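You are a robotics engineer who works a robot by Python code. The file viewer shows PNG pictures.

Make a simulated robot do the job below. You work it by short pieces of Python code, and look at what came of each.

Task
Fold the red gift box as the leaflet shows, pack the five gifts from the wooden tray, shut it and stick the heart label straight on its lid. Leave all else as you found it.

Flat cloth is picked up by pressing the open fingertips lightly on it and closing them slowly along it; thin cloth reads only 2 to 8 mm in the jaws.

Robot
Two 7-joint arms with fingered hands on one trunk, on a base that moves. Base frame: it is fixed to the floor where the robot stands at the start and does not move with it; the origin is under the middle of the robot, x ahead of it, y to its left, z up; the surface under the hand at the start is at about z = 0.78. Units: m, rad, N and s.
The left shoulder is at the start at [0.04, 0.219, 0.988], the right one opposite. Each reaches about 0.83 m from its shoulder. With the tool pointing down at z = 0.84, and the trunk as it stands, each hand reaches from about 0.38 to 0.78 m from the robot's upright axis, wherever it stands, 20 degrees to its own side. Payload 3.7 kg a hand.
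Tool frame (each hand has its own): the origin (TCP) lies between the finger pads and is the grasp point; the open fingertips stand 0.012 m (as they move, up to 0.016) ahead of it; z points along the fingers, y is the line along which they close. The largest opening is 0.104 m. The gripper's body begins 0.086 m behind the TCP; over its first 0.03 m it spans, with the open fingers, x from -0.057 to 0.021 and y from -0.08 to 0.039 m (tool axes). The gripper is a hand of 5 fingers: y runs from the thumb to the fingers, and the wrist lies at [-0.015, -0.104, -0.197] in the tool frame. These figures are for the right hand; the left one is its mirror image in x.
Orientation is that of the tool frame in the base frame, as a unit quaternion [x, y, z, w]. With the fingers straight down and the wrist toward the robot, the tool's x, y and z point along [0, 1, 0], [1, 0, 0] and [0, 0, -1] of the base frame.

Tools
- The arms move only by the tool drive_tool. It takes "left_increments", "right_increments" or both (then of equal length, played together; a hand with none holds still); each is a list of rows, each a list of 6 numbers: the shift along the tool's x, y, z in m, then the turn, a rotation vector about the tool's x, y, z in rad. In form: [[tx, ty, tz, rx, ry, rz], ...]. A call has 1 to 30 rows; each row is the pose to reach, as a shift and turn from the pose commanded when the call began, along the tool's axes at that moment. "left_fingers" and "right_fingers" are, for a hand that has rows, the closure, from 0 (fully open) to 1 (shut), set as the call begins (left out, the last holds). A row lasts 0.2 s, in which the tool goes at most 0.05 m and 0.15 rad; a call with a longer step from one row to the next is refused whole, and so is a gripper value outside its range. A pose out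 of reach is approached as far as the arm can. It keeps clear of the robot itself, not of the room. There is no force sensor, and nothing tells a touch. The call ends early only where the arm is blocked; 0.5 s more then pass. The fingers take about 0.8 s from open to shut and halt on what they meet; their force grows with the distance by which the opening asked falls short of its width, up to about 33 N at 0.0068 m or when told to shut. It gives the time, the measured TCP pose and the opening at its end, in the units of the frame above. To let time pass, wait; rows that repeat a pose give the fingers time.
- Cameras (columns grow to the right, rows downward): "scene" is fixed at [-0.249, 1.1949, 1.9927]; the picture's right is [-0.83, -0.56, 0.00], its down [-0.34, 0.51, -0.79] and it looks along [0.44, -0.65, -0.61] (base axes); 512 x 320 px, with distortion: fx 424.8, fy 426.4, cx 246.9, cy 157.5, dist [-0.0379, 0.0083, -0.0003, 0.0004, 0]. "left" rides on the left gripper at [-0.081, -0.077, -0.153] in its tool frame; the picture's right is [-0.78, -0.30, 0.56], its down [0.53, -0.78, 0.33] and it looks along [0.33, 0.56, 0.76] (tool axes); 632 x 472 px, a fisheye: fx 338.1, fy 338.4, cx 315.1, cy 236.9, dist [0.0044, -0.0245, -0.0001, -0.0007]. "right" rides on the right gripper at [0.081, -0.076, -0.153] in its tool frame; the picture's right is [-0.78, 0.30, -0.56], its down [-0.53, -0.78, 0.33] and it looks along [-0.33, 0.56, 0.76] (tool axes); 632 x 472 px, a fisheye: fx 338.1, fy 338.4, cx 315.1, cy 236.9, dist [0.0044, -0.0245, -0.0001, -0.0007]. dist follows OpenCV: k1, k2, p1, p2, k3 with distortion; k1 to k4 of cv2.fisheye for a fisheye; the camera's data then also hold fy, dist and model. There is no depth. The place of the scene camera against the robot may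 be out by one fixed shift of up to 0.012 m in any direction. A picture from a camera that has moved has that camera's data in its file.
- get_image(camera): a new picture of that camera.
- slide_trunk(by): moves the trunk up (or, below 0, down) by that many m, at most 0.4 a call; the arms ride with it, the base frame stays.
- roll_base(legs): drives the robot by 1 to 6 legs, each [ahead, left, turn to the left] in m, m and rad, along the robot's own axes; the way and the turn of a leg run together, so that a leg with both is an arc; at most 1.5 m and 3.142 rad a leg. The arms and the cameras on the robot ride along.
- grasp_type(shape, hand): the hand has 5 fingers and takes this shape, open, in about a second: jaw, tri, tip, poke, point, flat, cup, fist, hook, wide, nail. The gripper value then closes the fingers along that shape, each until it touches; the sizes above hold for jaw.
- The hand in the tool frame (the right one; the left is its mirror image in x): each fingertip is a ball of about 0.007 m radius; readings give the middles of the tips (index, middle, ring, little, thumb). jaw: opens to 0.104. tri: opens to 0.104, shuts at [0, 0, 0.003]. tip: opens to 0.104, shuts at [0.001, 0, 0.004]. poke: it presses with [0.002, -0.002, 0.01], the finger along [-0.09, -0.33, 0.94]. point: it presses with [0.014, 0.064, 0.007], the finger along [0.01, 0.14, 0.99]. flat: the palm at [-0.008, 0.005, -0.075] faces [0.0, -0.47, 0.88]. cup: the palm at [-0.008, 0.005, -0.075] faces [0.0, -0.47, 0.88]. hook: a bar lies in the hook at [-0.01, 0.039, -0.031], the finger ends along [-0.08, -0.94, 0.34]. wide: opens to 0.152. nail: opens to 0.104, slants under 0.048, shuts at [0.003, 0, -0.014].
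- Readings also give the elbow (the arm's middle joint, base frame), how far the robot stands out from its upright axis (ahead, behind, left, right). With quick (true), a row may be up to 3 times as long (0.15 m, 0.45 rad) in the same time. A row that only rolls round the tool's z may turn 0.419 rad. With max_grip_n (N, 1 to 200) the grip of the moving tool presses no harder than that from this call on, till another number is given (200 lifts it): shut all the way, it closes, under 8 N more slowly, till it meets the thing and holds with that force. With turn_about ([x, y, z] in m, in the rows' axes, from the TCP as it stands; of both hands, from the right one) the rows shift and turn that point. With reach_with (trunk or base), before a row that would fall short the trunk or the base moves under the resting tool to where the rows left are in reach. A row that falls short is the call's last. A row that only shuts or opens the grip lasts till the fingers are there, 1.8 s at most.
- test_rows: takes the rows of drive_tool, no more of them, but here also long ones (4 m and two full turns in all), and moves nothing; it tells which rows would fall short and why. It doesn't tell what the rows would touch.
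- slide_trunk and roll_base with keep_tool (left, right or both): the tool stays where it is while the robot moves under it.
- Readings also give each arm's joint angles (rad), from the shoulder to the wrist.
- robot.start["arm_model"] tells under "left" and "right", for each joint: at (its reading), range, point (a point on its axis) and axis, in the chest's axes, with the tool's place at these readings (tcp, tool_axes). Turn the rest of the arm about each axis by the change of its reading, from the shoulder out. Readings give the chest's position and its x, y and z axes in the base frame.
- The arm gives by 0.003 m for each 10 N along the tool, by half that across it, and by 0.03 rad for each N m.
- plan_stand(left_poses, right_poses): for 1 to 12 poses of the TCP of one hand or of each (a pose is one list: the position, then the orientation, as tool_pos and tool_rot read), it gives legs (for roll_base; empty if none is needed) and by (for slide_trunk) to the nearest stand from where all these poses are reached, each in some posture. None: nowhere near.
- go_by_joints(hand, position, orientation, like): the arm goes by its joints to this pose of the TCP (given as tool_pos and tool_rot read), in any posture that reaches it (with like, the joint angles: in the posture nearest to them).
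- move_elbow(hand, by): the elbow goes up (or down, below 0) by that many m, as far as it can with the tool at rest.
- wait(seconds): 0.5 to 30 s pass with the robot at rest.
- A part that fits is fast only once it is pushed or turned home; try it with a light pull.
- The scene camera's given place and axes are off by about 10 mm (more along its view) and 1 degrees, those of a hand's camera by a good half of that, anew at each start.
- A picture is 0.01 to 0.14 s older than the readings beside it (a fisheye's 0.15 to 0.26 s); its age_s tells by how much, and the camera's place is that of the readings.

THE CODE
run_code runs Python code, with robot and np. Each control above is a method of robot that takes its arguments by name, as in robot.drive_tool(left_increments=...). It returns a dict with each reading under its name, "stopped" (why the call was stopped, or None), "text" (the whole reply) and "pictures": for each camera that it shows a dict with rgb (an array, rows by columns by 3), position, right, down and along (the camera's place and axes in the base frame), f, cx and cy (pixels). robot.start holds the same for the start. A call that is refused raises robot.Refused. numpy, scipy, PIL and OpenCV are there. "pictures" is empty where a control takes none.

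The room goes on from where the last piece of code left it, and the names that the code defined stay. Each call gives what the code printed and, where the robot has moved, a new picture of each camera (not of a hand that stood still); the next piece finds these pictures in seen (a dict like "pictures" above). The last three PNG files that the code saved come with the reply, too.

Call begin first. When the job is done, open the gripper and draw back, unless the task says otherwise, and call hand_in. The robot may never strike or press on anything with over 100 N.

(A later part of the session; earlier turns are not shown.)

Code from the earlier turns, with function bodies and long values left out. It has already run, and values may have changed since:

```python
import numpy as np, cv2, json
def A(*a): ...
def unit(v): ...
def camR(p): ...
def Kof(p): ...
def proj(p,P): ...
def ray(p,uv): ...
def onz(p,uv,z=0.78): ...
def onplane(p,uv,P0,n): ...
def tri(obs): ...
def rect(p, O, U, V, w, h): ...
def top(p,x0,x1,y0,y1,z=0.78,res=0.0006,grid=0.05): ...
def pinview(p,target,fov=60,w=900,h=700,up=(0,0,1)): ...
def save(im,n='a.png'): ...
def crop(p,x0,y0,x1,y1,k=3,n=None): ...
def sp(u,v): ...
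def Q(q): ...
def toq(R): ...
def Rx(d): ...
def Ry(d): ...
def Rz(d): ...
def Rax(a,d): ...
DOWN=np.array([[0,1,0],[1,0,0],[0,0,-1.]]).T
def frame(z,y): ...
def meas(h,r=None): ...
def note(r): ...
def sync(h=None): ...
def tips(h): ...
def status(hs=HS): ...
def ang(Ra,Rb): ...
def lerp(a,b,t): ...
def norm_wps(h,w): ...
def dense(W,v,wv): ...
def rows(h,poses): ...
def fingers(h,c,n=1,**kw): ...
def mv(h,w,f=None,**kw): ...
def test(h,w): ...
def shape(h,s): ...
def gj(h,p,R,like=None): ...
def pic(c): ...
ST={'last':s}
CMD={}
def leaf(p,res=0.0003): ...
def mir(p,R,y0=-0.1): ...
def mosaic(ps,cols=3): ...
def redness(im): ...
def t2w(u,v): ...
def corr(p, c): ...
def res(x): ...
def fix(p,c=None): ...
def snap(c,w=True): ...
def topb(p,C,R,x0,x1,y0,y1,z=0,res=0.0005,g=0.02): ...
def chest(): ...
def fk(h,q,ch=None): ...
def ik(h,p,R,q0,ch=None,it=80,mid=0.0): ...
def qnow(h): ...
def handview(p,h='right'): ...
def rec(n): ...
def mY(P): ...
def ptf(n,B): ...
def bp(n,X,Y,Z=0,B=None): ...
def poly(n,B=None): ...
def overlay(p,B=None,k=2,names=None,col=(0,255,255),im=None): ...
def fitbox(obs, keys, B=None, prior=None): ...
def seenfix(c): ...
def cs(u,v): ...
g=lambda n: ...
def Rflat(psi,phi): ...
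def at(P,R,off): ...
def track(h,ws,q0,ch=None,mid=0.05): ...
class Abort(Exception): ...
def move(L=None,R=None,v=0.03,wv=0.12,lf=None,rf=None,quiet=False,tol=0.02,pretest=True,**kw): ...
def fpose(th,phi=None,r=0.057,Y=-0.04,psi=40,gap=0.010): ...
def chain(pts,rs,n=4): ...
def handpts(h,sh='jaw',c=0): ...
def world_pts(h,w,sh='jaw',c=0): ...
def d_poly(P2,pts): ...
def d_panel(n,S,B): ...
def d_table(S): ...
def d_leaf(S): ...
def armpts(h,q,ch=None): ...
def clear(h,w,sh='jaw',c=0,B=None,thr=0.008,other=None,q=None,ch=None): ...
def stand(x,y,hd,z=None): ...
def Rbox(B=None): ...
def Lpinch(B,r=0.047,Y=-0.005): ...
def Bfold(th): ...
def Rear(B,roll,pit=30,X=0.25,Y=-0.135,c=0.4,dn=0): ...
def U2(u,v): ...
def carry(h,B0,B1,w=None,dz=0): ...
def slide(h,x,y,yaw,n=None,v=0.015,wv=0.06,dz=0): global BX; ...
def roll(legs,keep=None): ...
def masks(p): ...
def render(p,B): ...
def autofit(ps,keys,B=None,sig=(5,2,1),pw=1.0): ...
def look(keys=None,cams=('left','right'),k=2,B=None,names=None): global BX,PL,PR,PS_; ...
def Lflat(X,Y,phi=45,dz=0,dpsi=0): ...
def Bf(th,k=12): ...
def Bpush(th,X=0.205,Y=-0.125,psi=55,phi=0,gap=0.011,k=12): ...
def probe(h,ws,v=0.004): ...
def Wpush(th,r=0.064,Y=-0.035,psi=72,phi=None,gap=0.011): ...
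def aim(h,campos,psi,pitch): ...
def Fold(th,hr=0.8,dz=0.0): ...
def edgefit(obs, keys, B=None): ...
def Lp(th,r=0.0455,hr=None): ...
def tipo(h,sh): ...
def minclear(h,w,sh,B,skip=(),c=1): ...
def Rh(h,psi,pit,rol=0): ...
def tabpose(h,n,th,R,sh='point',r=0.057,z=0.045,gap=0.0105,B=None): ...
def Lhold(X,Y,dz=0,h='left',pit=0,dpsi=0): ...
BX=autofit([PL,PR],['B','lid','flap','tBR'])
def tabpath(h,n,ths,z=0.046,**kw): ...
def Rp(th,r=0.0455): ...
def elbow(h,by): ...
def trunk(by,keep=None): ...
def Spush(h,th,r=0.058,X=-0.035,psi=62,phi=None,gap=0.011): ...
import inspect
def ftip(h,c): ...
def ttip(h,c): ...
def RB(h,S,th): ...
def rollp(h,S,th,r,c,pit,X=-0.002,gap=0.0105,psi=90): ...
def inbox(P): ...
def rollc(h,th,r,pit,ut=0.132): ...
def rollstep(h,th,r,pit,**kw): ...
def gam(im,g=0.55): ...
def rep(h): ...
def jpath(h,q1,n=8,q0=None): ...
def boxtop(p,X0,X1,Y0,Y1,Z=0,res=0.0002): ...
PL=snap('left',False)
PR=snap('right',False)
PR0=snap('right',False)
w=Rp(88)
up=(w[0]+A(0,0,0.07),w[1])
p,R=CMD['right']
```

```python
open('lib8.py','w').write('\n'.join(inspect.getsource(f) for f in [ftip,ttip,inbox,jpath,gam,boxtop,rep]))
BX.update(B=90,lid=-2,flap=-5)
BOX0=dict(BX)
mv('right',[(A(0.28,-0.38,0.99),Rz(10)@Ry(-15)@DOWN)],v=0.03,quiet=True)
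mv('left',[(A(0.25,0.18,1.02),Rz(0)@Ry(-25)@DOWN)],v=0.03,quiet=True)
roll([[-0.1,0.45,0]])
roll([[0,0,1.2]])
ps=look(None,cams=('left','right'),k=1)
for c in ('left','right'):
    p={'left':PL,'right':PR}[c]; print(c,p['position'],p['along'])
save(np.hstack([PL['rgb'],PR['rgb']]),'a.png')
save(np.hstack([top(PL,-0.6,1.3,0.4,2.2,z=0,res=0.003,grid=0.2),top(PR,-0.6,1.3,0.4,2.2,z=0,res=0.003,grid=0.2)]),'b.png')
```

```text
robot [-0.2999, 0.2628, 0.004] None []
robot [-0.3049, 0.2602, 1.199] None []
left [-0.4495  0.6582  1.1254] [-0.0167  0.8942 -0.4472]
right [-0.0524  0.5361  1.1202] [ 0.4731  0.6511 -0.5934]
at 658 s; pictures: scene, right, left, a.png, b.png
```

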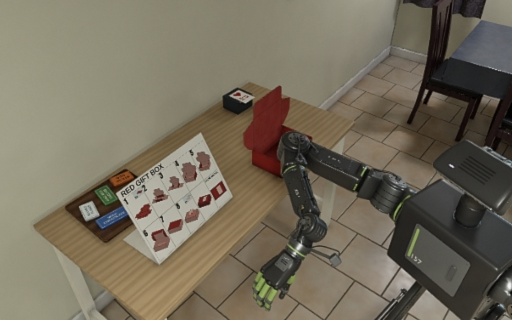

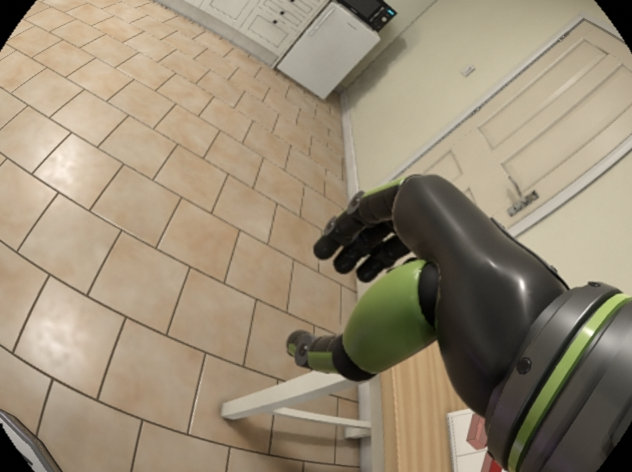

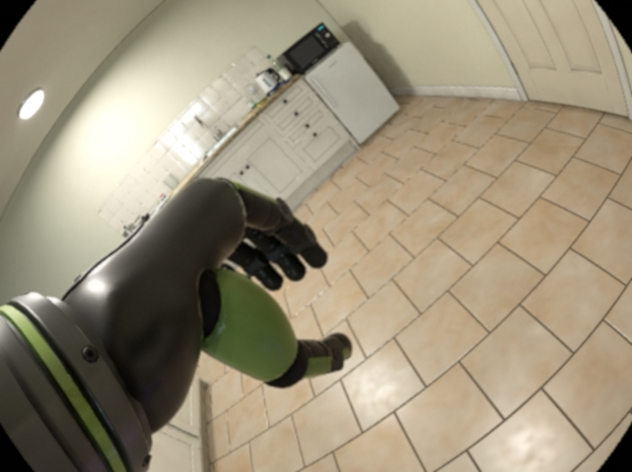

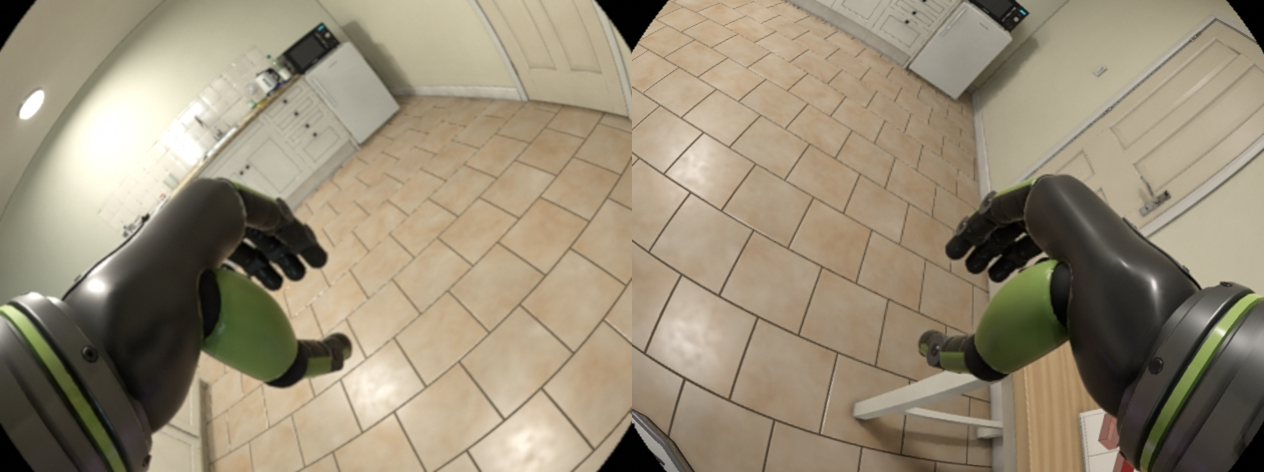

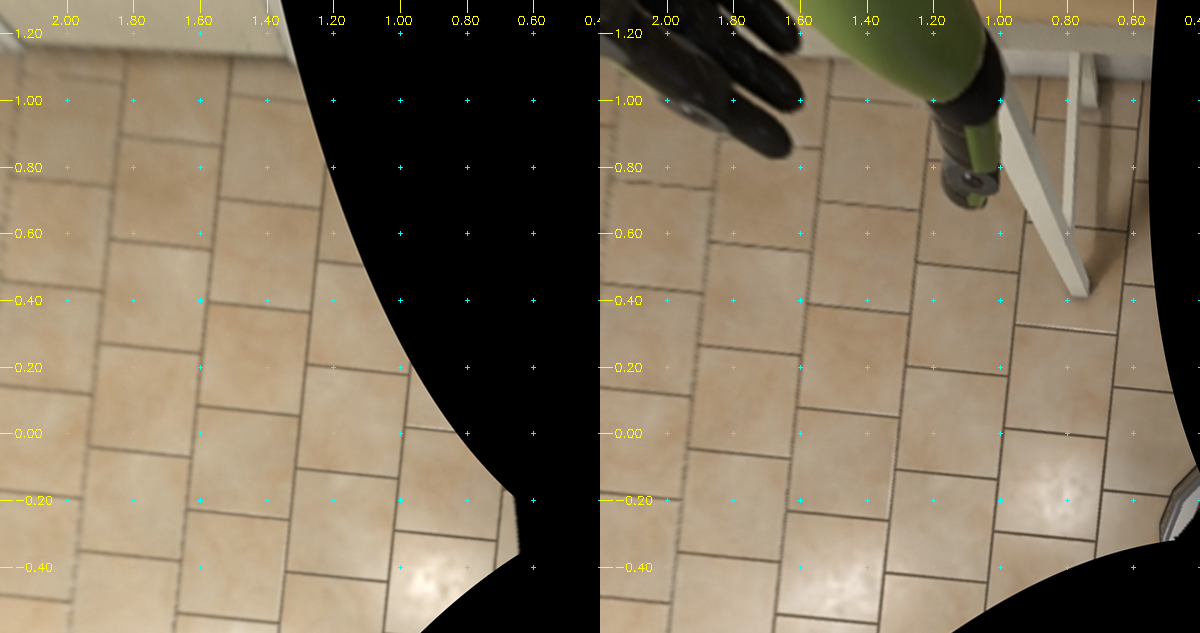

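```python
def rpose(): return A(ST['last']['robot x, y, heading'])
def rw(p,R=None):
    x,y,a=rpose(); M=Rz(np.degrees(a)); return (A(x,y,0)+M@A(p), None if R is None else M@R)
def rturn(deg):
    d=(np.radians(deg)-rpose()[2]+np.pi)%(2*np.pi)-np.pi
    if abs(d)>0.003: roll([[0,0,float(d)]])
def rgo(x,y):
    X,Y,a=rpose(); d=Rz(-np.degrees(a))@A(x-X,y-Y,0); n=int(np.ceil(np.linalg.norm(d)/1.4)); roll([[float(d[0]/n),float(d[1]/n),0]]*n)
TL_=lambda:rw((0.50,0.19,1.02),Rz(-10)@Ry(-20)@DOWN)
TR_=lambda:rw((0.50,-0.19,1.02),Rz(10)@Ry(-20)@DOWN)
move(L=[TL_()],R=[TR_()],v=0.03)
print(ST['last']['stands out'])
rgo(-0.25,1.35)
rturn(-70)
print(ST['last']['stands out'])
rgo(0.52,1.35)
ps=look(None,cams=('left','right'),k=1)
save(U2(PL['rgb']) if False else cv2.resize(PL['rgb'],None,fx=2,fy=2,interpolation=cv2.INTER_CUBIC),'a.png'); save(cv2.resize(PR['rgb'],None,fx=2,fy=2,interpolation=cv2.INTER_CUBIC),'b.png')
```

```text
left pos [-0.3     0.7949  1.0208] err mm [-0.8 -0.2  0.8] ang [-0.1  0.2 -0. ] w 0.042 q [ 0.86  0.83 -0.53  2.26  0.7  -1.52  0.73] el [-0.63  0.63  1.  ]
right pos [0.0555 0.6574 1.0176] err mm [ 0.9  1.1 -2.4] ang [0.  0.3 0. ] w 0.0466 q [ 2.02  1.07 -1.93  2.26  0.81 -1.01  1.31] el [0.22 0.27 1.2 ]
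[0.55, 0.364, 0.522, 0.556]
robot [-0.2482, 1.3481, 1.205] None []
robot [-0.2523, 1.3471, -1.219] None []
[0.55, 0.364, 0.522, 0.557]
robot [0.5151, 1.355, -1.218] None []
at 678 s; pictures: scene, right, left, a.png, b.png
```

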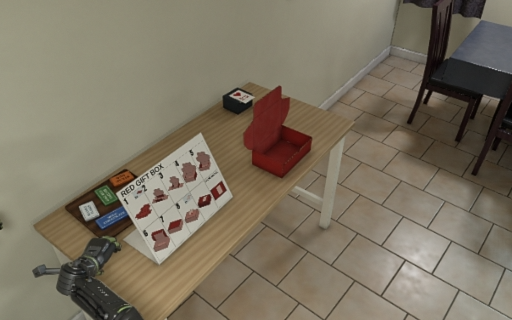

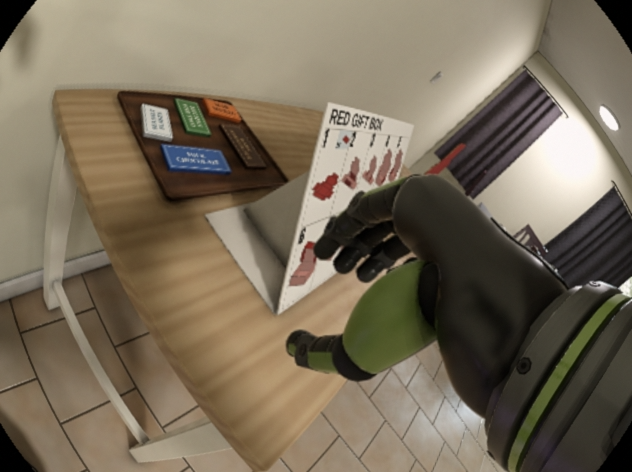

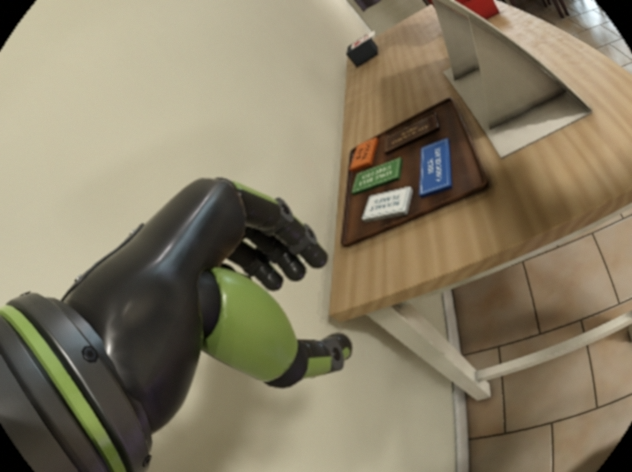

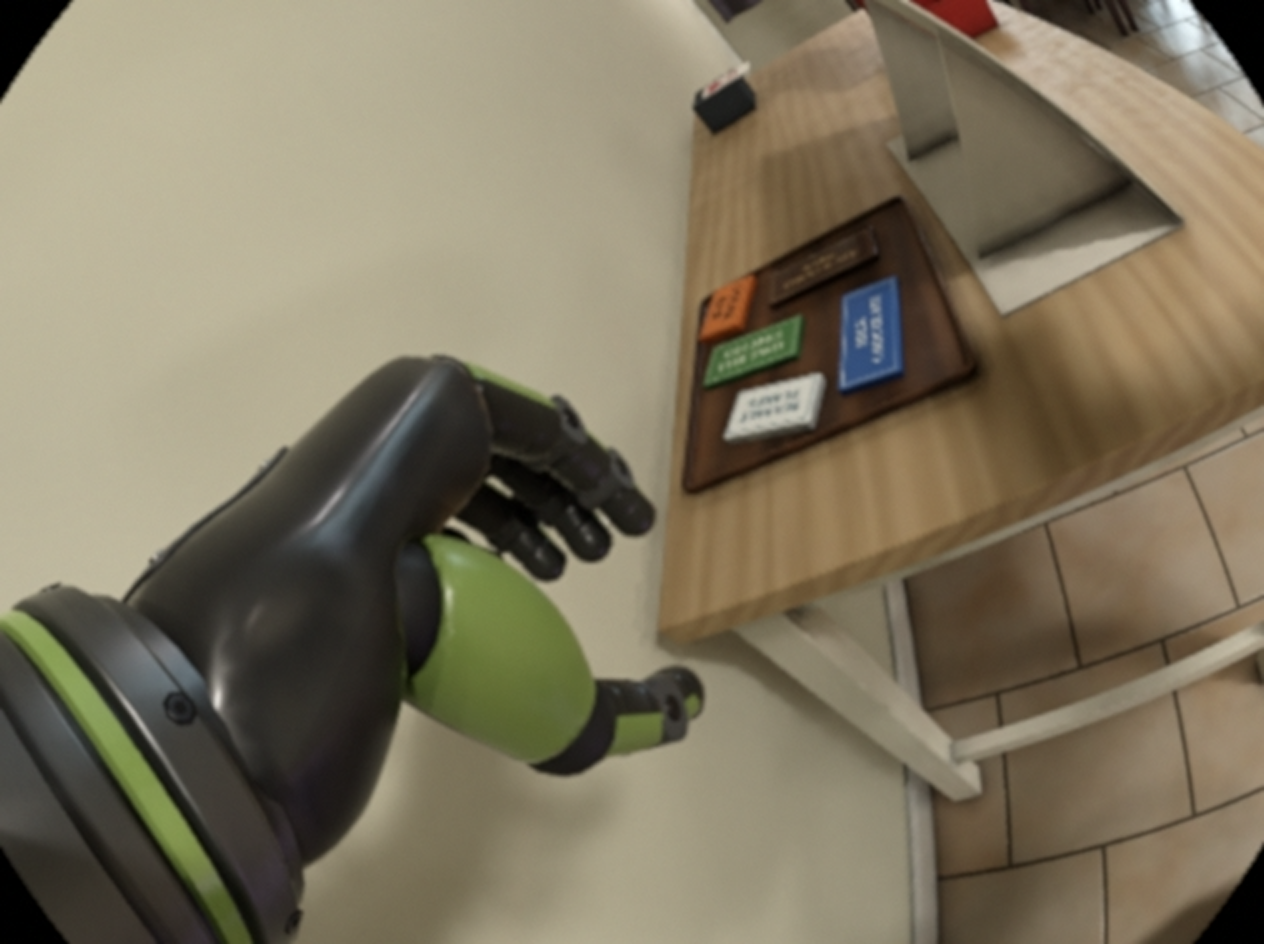

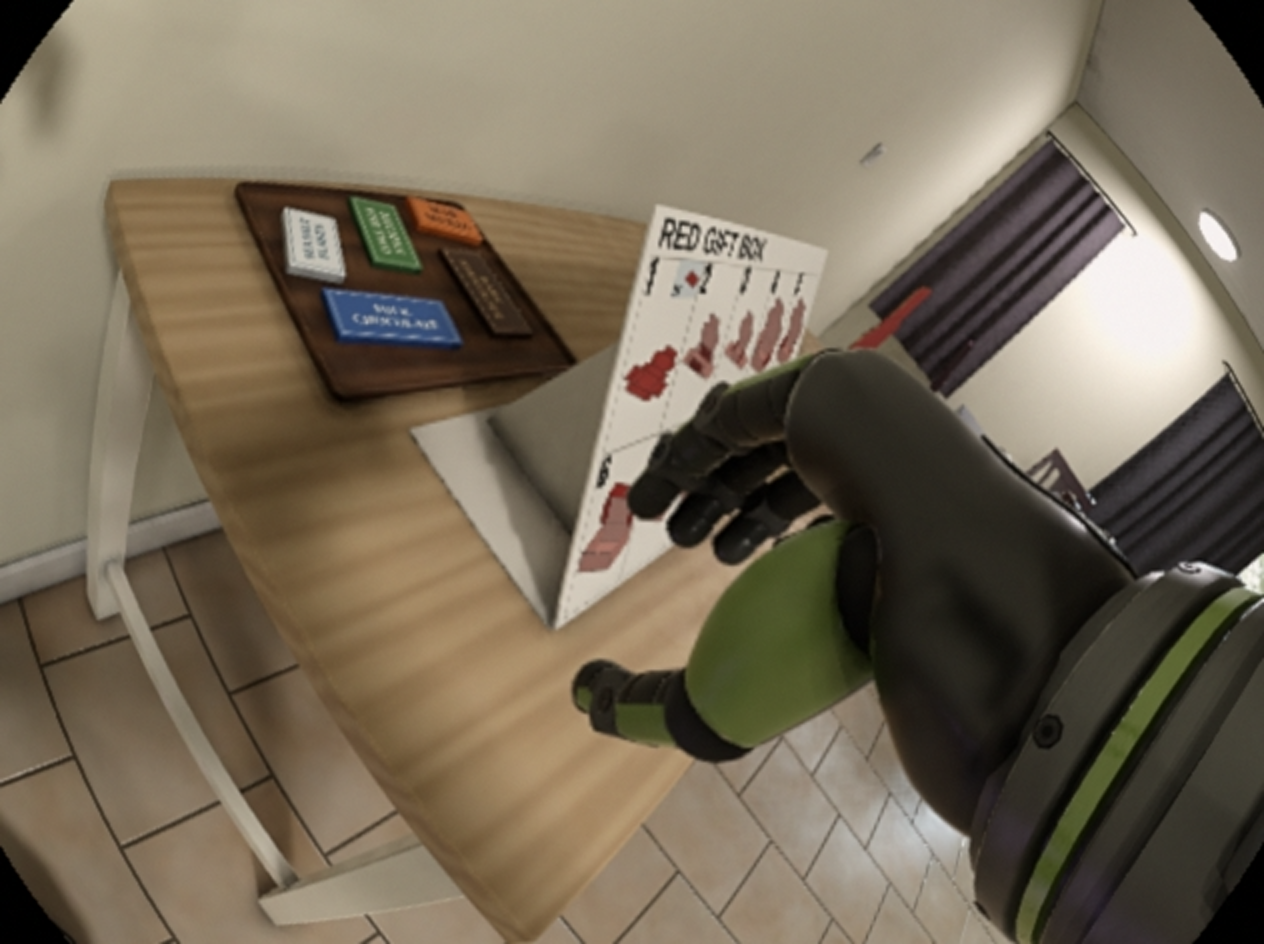

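```python
G1L,G1R=PL,PR
save(np.hstack([top(PL,0.72,1.08,0.30,0.70,z=0.792,res=0.0006),top(PR,0.72,1.08,0.30,0.70,z=0.792,res=0.0006)]),'a.png')
status()
for uvL,uvR,n in [((1003,314),(412,430),'foot'),((659,637),(108,182),'table far'),((838,392),(325,290),'milk'),((902,375),(338,342),'milk'),((896,278),(461,346),'milk')]:
    print(n,tri([(PL,[(uvL[0]/2,uvL[1]/2)]),(PR,[(uvR[0]/2,uvR[1]/2)])]))
print(onz(PR,[(520/2,940/2)],0.7765),onz(PR,[(275/2,920/2),(100/2,615/2)],0),onz(PL,[(965/2,795/2),(905/2,600/2),(915/2,900/2)],0))
```

```text
left pos [0.8768 0.9552 1.0203] err mm [-0.4  0.1  0.2] ang [0. 0. 0.] w 0.042 q [ 0.86  0.83 -0.53  2.26  0.7  -1.52  0.73] el [1.01 1.3  1.  ]
right pos [0.5194 0.8209 1.0182] err mm [-0.3  0.1  0.1] ang [0. 0. 0.] w 0.0466 q [ 2.02  1.07 -1.93  2.26  0.81 -1.01  1.31] el [0.13 1.   1.2 ]
foot (array([0.717 , 0.6212, 0.7777]), [0.001, 0.001])
table far (array([1.068 , 0.7736, 0.7694]), [0.0025, 0.0025])
milk (array([0.8719, 0.6192, 0.7845]), [0.0011, 0.0011])
milk (array([0.8158, 0.6345, 0.7802]), [0.0001, 0.0001])
milk (array([0.7836, 0.5125, 0.7856]), [0.0002, 0.0002])
[[0.3958 0.8117 0.7765]] [[0.4258 0.7758 0.    ]
 [0.994  0.7428 0.    ]] [[1.0117 0.7477 0.    ]
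 [1.0537 0.3264 0.    ]
 [1.1189 0.9094 0.    ]]
at 678 s; pictures: a.png
```

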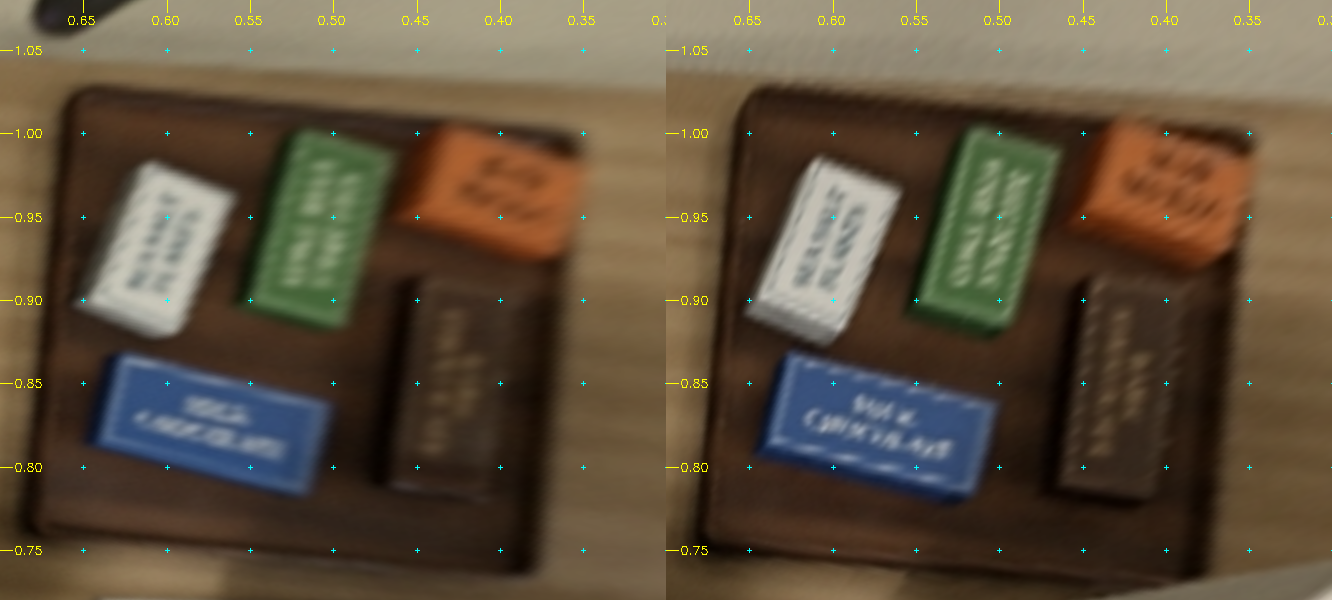

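```python
elbow('left',-0.12); elbow('right',-0.2); print(ST['last']['stands out'])
print('crossbar',tri([(G1L,[(957/2,750/2)]),(G1R,[(113/2,568/2)])]))
mv('right',[rw((0.42,-0.22,1.05),Rz(20)@Ry(15)@DOWN)],v=0.03)
PR=snap('right')
save(cv2.resize(PR['rgb'],None,fx=2,fy=2,interpolation=cv2.INTER_CUBIC),'a.png')
save(np.hstack([top(PR,0.1,1.1,0.6,1.6,z=z,res=0.0016,grid=0.1) for z in (0.15,0.28)]),'b.png'); print(rpose(),PR['position'])
```

```text
left pos [0.8743 0.9552 1.0214] err mm [-2.9  0.1  1.3] ang [-0.   0.1 -0.1] w 0.042 q [ 0.65  0.14 -0.01  2.26  0.3  -1.9   0.06] el [0.86 1.21 0.89]
right pos [0.5193 0.8214 1.018 ] err mm [-0.4  0.6 -0.1] ang [ 0.  -0.1  0. ] w 0.0466 q [ 0.89  0.82 -0.57  2.26  0.69 -1.52  0.75] el [0.18 0.99 1.  ]
[0.55, 0.365, 0.317, 0.52]
crossbar (array([0.9716, 0.7313, 0.1967]), [0.0005, 0.0005])
right pos [0.4508 0.8864 1.0516] err mm [-3.1  1.5  1.6] ang [-0.1 -0.1 -0.1] w 0.0466 q [ 1.34  0.91 -0.77  2.02  1.44 -1.89  0.63] el [0.18 0.96 1.1 ]
[ 0.5152  1.355  -1.218 ] [0.492  0.9699 1.2238]
at 684 s; pictures: scene, right, a.png, b.png
```

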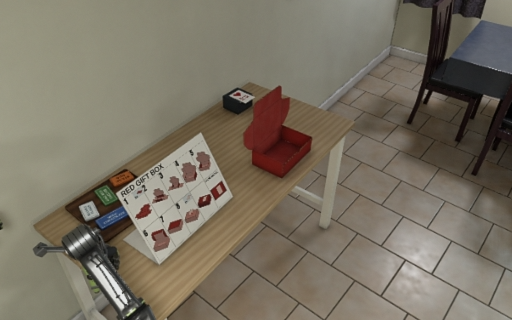

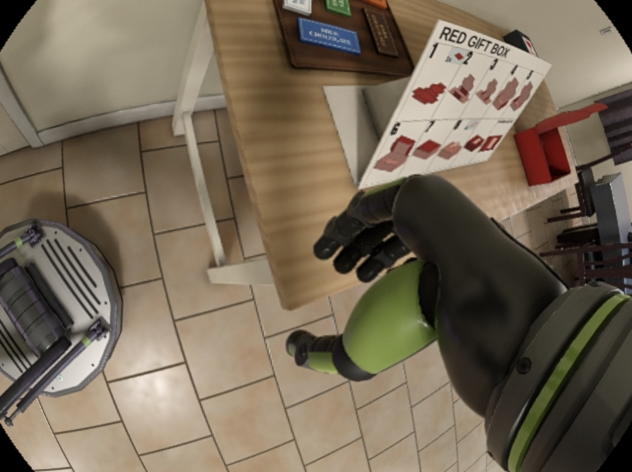

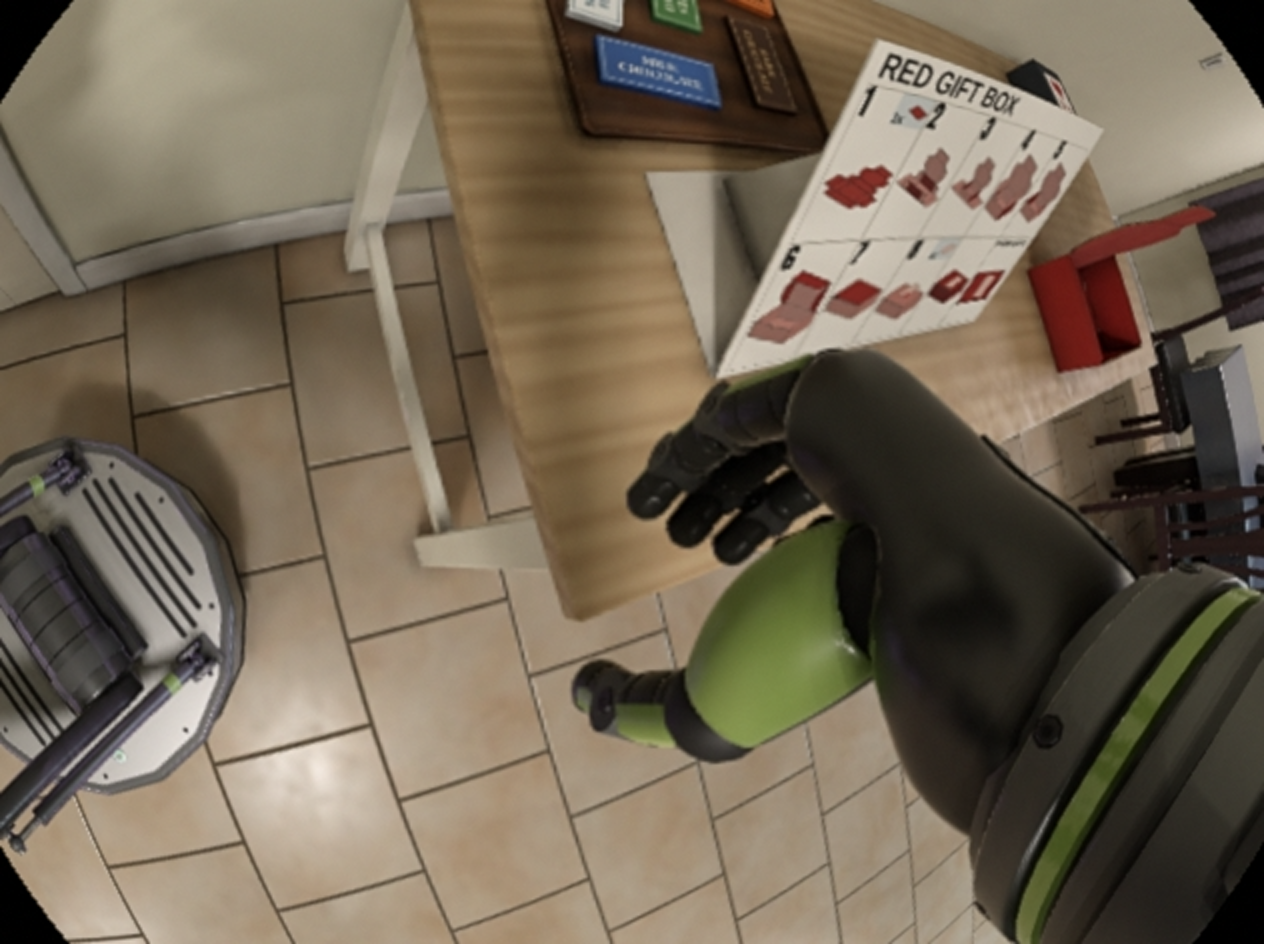

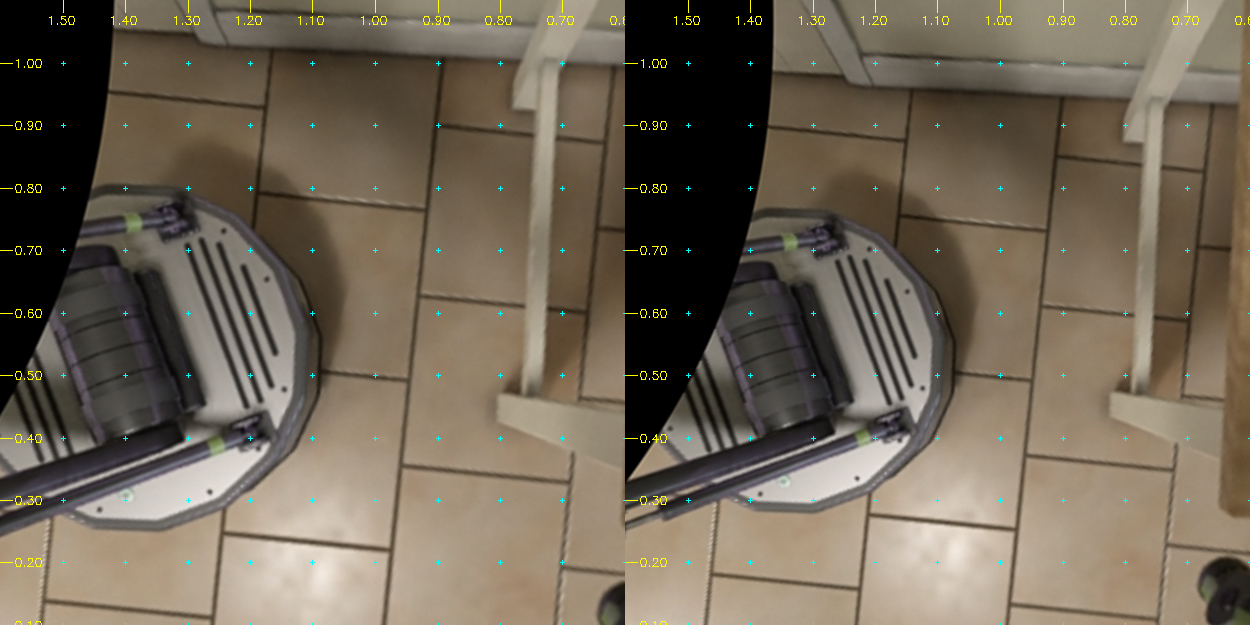

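```python
TL_=lambda:rw((0.52,0.24,1.02),Rz(-10)@Ry(-20)@DOWN)
TR_=lambda:rw((0.40,-0.30,1.10),Rz(25)@Ry(-25)@DOWN)
try: mv('right',[TR_()],v=0.03)
except Abort as e:
    print(e); TR_=lambda:rw((0.46,-0.30,1.08),Rz(25)@Ry(-20)@DOWN); mv('right',[TR_()],v=0.03)
rturn(-90)
mv('left',[TL_()],v=0.03); print(ST['last']['stands out'])
rgo(0.59,1.16)
status(); print(ST['last']['stands out'])
```

```text
right pos [0.3701 0.8782 1.1   ] err mm [-1.8  2.2  0. ] ang [ 0.1 -0.1  0.4] w 0.0466 q [ 1.05  1.85 -0.71  2.31  1.77 -0.66  0.17] el [0.02 1.19 1.18]
robot [0.5209, 1.3501, -1.573] None []
left pos [0.7599 0.8298 1.0208] err mm [0.1 0.2 0.8] ang [ 0.   0.1 -0. ] w 0.042 q [ 0.66  0.26  0.07  2.13  0.43 -1.79  0.02] el [0.82 1.11 0.9 ]
[0.575, 0.364, 0.361, 0.601]
robot [0.5902, 1.1652, -1.574] None []
left pos [0.828  0.6364 1.0203] err mm [0. 0. 0.] ang [0. 0. 0.] w 0.042 q [ 0.66  0.26  0.07  2.13  0.43 -1.79  0.02] el [0.9  0.92 0.9 ]
right pos [0.2811 0.7692 1.1007] err mm [0. 0. 0.] ang [0. 0. 0.] w 0.0466 q [ 1.05  1.86 -0.71  2.31  1.77 -0.66  0.17] el [0.06 1.18 1.18]
[0.576, 0.364, 0.361, 0.601]
at 690 s; pictures: scene, right, left
```

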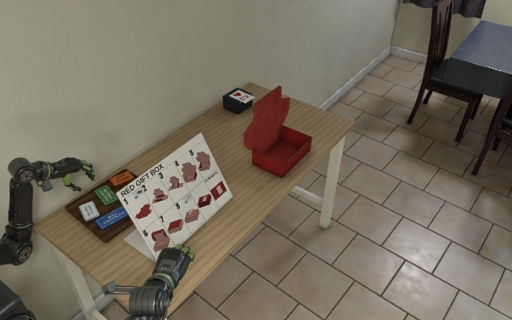

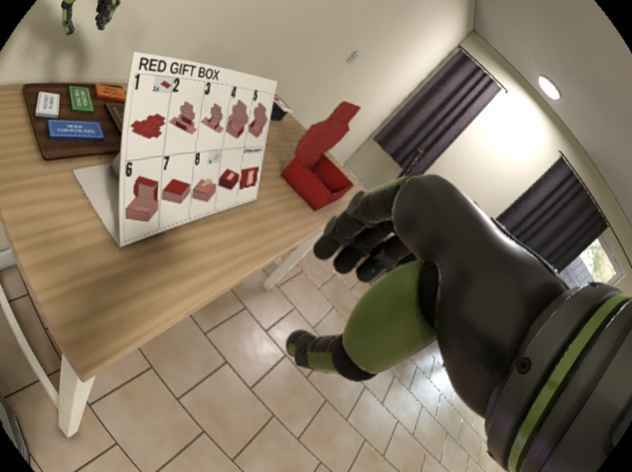

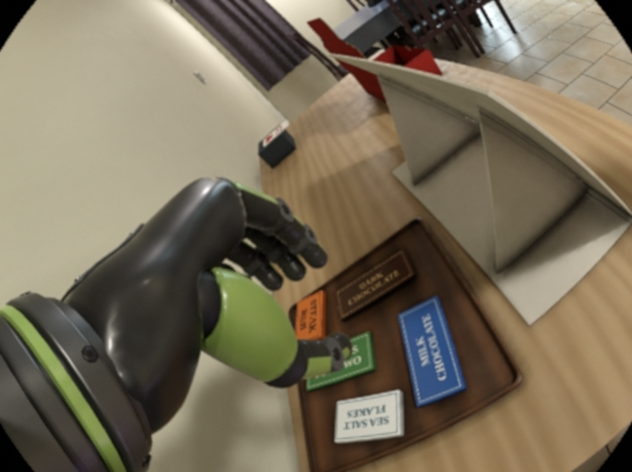

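```python
rgo(0.59,1.088)
elbow('left',0.07)
GV=[]
for P,R in [((0.92,0.52,0.93),Rz(-100)@Ry(0)@DOWN),((0.93,0.43,0.90),Rz(-90)@DOWN),((0.86,0.60,0.89),Rz(-90)@DOWN)]:
    w=(A(P),R); q,e=ik('left',w[0],w[1],qnow('left')); print(np.round(fk('left',q)[2][3],2),e,clear('left',w,'jaw',0.6,q=q,thr=0.015))
    mv('left',[w],v=0.025); GV.append(snap('left'))
save(np.hstack([gam(top(p,0.74,1.05,0.34,0.68,z=0.792,res=0.0006),0.8) for p in GV[:2]]),'a.png'); save(gam(top(GV[2],0.74,1.05,0.34,0.68,z=0.792,res=0.0004),0.8),'b.png')
```

```text
robot [0.5871, 1.0859, -1.572] None []
left pos [0.8288 0.5624 1.021 ] err mm [0.8 2.1 1. ] ang [-0.  -0.1  0.1] w 0.042 q [ 0.73  0.77 -0.3   2.13  0.73 -1.49  0.48] el [1.03 0.88 0.97]
[1.03 0.87 0.99] 3.6930477700044323e-05 
left pos [0.9197 0.5216 0.9302] err mm [-0.3  1.6  0.2] ang [ 0.   0.1 -0.3] w 0.042 q [ 0.8   0.79 -0.36  1.64  0.9  -1.48  0.15] el [1.03 0.87 0.98]
[0.98 0.81 1.  ] 1.7048524447950193e-05 
left pos [0.9291 0.4301 0.8987] err mm [-0.9  0.1 -1.3] ang [ 0.  -0.5 -0.2] w 0.042 q [ 0.99  0.59 -0.48  1.19  0.69 -1.33  0.15] el [0.98 0.81 1.  ]
[1.03 0.91 0.95] 4.0702391753077194e-05 
left pos [0.8599 0.6024 0.8901] err mm [-0.1  2.4  0.1] ang [ 0.1 -0.3 -0.1] w 0.042 q [ 0.54  0.81 -0.38  2.07  0.68 -1.58  0.61] el [1.03 0.91 0.95]
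at 701 s; pictures: scene, right, left, a.png, b.png
```

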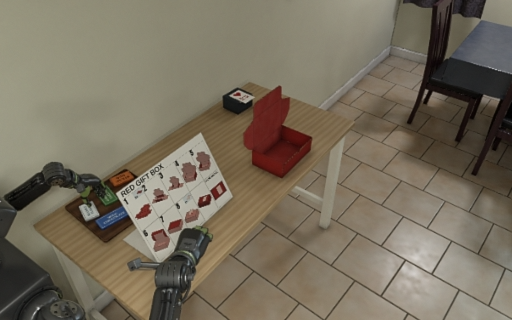

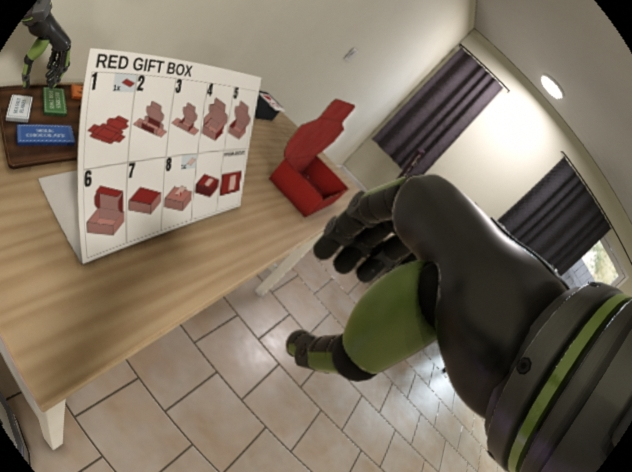

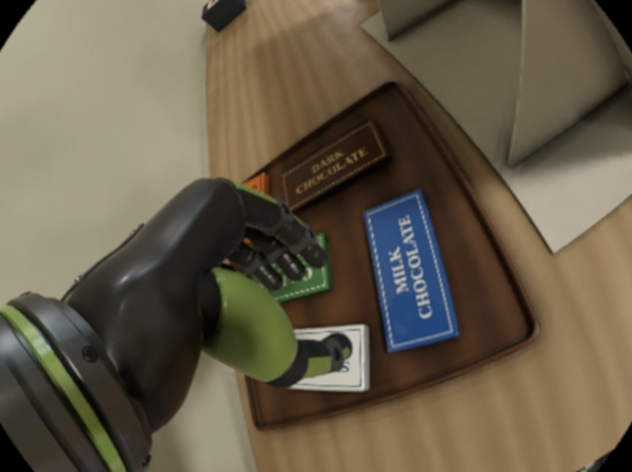

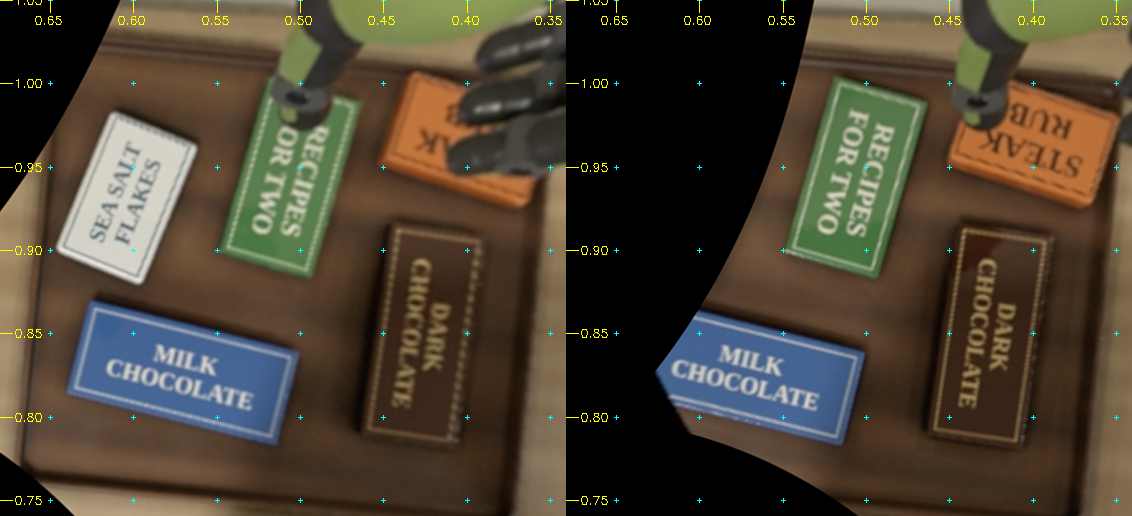

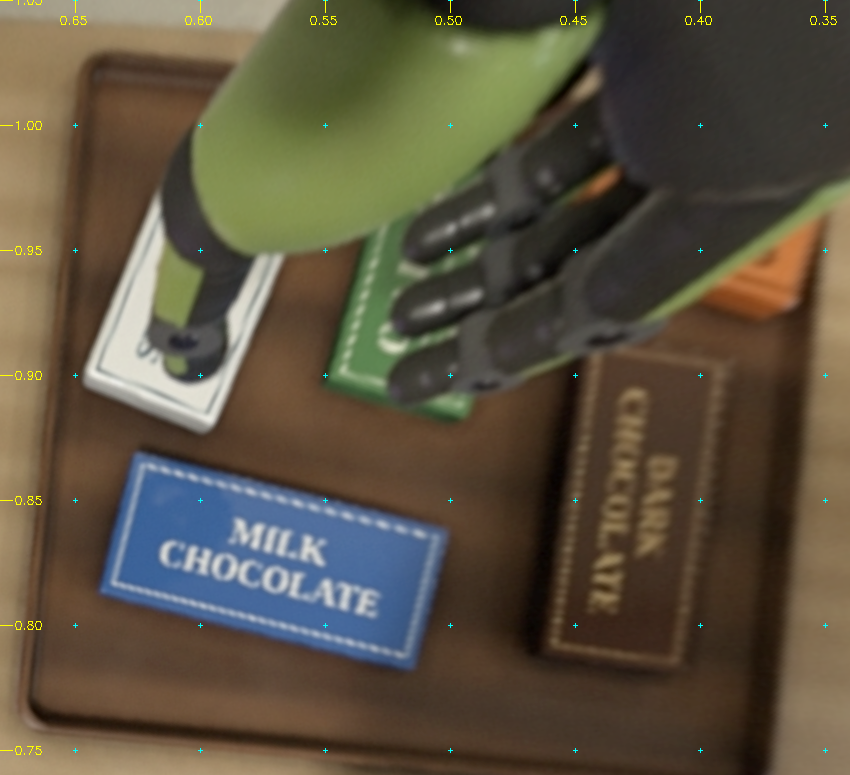

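```python
roll([[0,-0.05,0]],keep='left'); print(ST['last']['stands out'],rpose())
GF={'salt':[0.932,0.604,-22,0.09,0.054],'book':[0.943,0.506,-15,0.106,0.056],'rub':[0.965,0.40,-107,0.085,0.056],'milk':[0.827,0.570,-104,0.127,0.058],'dark':[0.849,0.427,-7,0.127,0.058]}
def gpatch(p,g,z,s=0.9,res=0.0006,sub=(-.5,.5)):
    x,y,a,L,W=g[:5]; u=Rz(a)@A(1,0,0); v=Rz(a)@A(0,-1,0)
    return rect(p,A(x,y,z)+u*L*s*sub[0]-v*W*s/2,u*res,v*res,int(L*s*(sub[1]-sub[0])/res),int(W*s/res))
def ncc(a,b):
    f=lambda im:(lambda g:cv2.GaussianBlur(g,(0,0),2)-cv2.GaussianBlur(g,(0,0),8))(im.astype(np.float32).mean(2))
    a,b=f(a),f(b); return float((a*b).sum()/np.sqrt((a*a).sum()*(b*b).sum()))
zs=np.arange(0.78,0.812,0.001)
for n,prs in {'milk':[(0,2),(0,1)],'dark':[(0,1),(0,2),(1,2)],'book':[(0,1)],'salt':[(0,'L'),(0,'R')],'rub':[(1,'L'),(1,'R')]}.items():
    for i,j in prs:
        V=lambda k:{'L':G1L,'R':G1R}[k] if isinstance(k,str) else GV[k]
        sub=(-.5,.1) if n=='book' else (-.5,.5)
        s=[ncc(gpatch(V(i),GF[n],z,sub=sub),gpatch(V(j),GF[n],z,sub=sub)) for z in zs]; print(n,i,j,round(zs[np.argmax(s)],3),round(max(s),2))
```

```text
robot [0.5399, 1.0854, -1.573] None []
left pos [0.859  0.6009 0.891 ] err mm [-1.   0.9  1. ] ang [ 0.2 -0.3 -0.1] w 0.042 q [ 0.47  0.92 -0.27  2.01  0.78 -1.48  0.51] el [1.   0.94 0.97]
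[0.547, 0.364, 0.545, 0.602] [ 0.5399  1.0854 -1.573 ]
milk 0 2 0.791 0.95
milk 0 1 0.793 0.87
dark 0 1 0.792 0.98
dark 0 2 0.792 0.91
dark 1 2 0.792 0.89
book 0 1 0.793 0.99
salt 0 L 0.794 0.79
salt 0 R 0.795 0.85
rub 1 L 0.794 0.34
rub 1 R 0.795 0.43
at 702 s; pictures: scene, right
```

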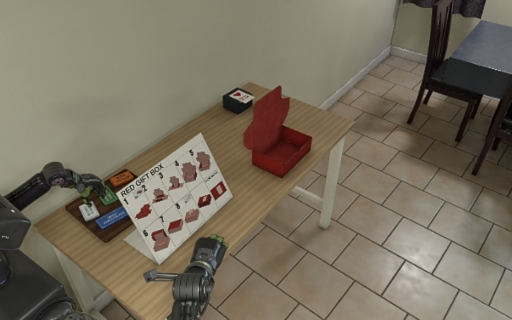

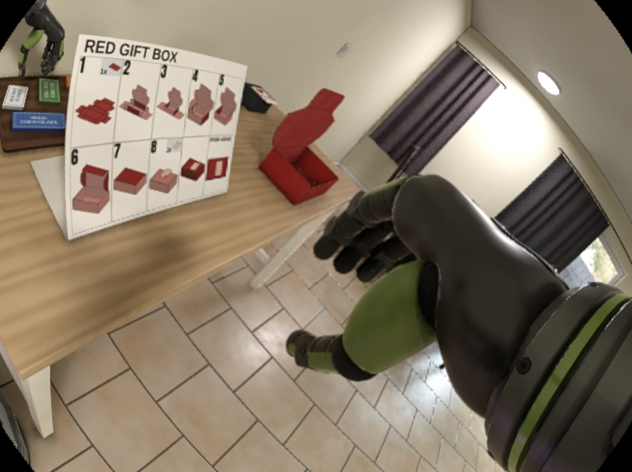

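```python
def wallgap():
    x,y,a=rpose(); s=ST['last']['stands out']; print('elbow',np.round(ST['last']['left_elbow'],3),'left extent x %.3f'%(x+s[2]))
GF={'salt':[0.932,0.604,-22,0.09,0.054,0.795],'book':[0.943,0.506,-15,0.106,0.056,0.793],'rub':[0.965,0.40,-107,0.085,0.056,0.795],'milk':[0.827,0.570,-104,0.127,0.058,0.792],'dark':[0.8485,0.425,-8.4,0.128,0.058,0.792]}
def gpose(n,z,dx=-0.002,yaw=None):
    g=GF[n]; R=Rz(g[2]-90 if yaw is None else yaw)@DOWN
    return (A(g[0],g[1],z)+R[:,0]*dx,R)
def gover(p,ns,k=2):
    im=cv2.resize(p['rgb'],None,fx=k,fy=k,interpolation=cv2.INTER_CUBIC); im=gam(im,0.8)
    for n in ns:
        x,y,a,L,W,z=GF[n]; C=np.array([A(x,y,z)+Rz(a)@A(i*L/2,j*W/2,0) for i,j in ((1,1),(1,-1),(-1,-1),(-1,1),(1,1))])
        for a_,b_ in zip(C[:-1],C[1:]):
            for u,v in proj(p,np.linspace(a_,b_,16)):
                if abs(u)<2000 and abs(v)<2000: cv2.circle(im,(int(round((u+.5)*k-.5)),int(round((v+.5)*k-.5))),1,(0,255,255),-1)
    return im
elbow('left',-0.04); wallgap()
mv('left',[gpose('dark',0.87)],f=0.33,v=0.025); wallgap()
mv('left',[gpose('dark',0.815)],v=0.015); wallgap()
PL=snap('left'); save(gover(PL,GF),'a.png'); print(tips('left'))
```

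```text
left pos [0.8616 0.6006 0.8906] err mm [ 2.6 -0.3 -0.4] ang [-0.1  0.1 -0. ] w 0.042 q [ 0.42  0.73 -0.1   2.01  0.67 -1.62  0.36] el [0.97 0.93 0.92]
elbow [0.969 0.93  0.92 ] left extent x 1.045
left pos [0.8479 0.4254 0.8695] err mm [ 1.4  0.1 -0.5] ang [-0.  -0.1 -0.1] w 0.0696 q [ 0.92  0.47 -0.35  1.15  0.64 -1.31 -0.04] el [0.9  0.81 0.97]
elbow [0.896 0.806 0.973] left extent x 0.968
left pos [0.8493 0.4258 0.8146] err mm [ 2.8  0.5 -0.4] ang [-0.  -0.1  0. ] w 0.0696 q [ 0.85  0.45 -0.35  1.09  0.62 -1.18 -0.07] el [0.89 0.82 0.95]
elbow [0.891 0.816 0.954] left extent x 0.962
[[0.8379 0.3847 0.8103]
 [0.8539 0.3824 0.8107]
 [0.8701 0.3799 0.8151]
 [0.8847 0.3762 0.8271]
 [0.8556 0.4685 0.8112]]
at 708 s; pictures: scene, left, a.png
```

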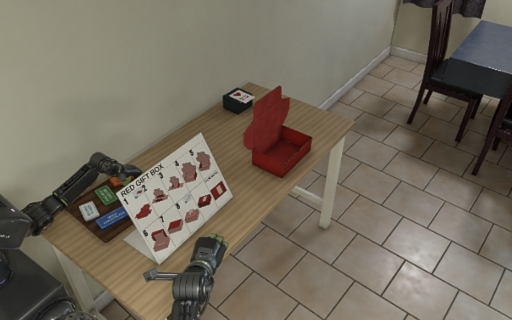

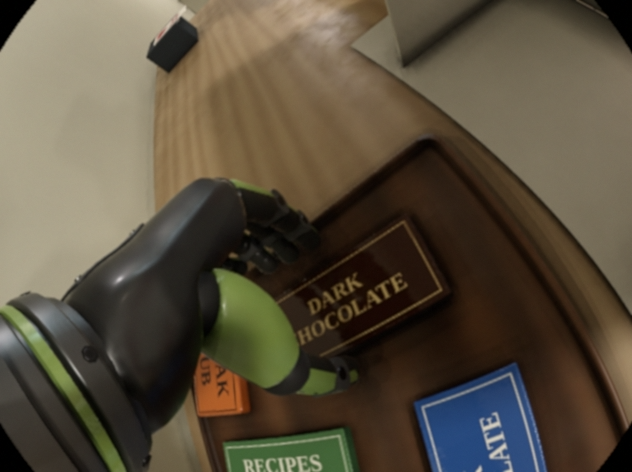

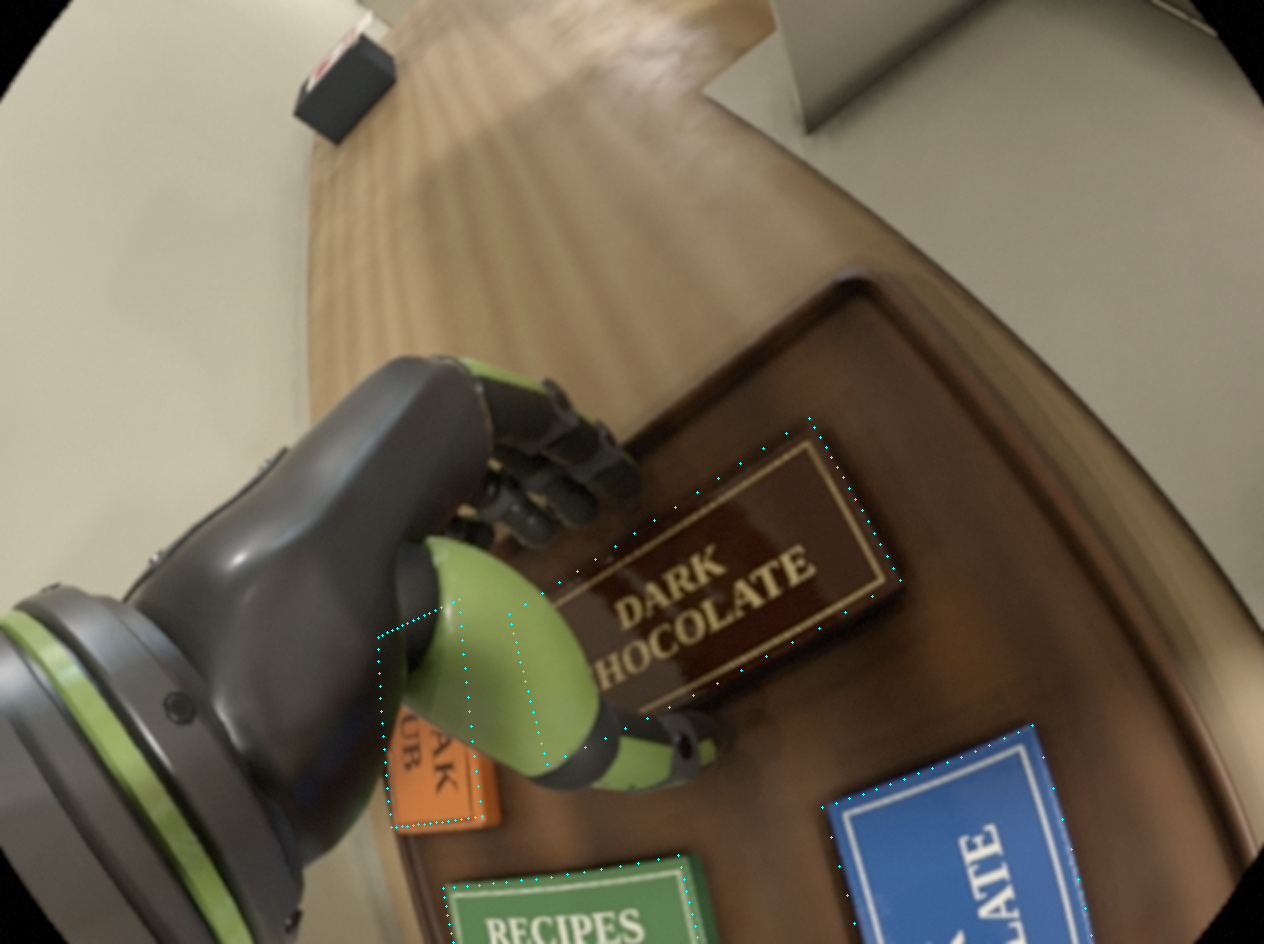

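```python
GF['dark'][1]=0.427
mv('left',[gpose('dark',0.803)],f=0.365,v=0.005,quiet=True)
probe('left',[gpose('dark',z) for z in (0.799,0.796,0.794,0.792)])
```

```text
[0.8465 0.4273 0.799 ] err [ 1.6  1.5 -0.2] [-0.  -0.1  0. ] tipz [0.7945 0.7944 0.7985 0.8109 0.7953]
[0.8465 0.4273 0.796 ] err [ 0.9 -0.3 -0.5] [-0.1 -0.1  0. ] tipz [0.7913 0.7912 0.7953 0.8077 0.7919]
[0.8465 0.4273 0.794 ] err [1.  1.3 3. ] [-0.1 -0.1  0. ] tipz [0.7932 0.7947 0.7968 0.8092 0.7934]
[0.8465 0.4273 0.792 ] err [1.2 1.3 5.2] [-0.4 -0.2  0.1] tipz [0.7934 0.7935 0.7972 0.8096 0.7935]
at 711 s; pictures: scene, left
```

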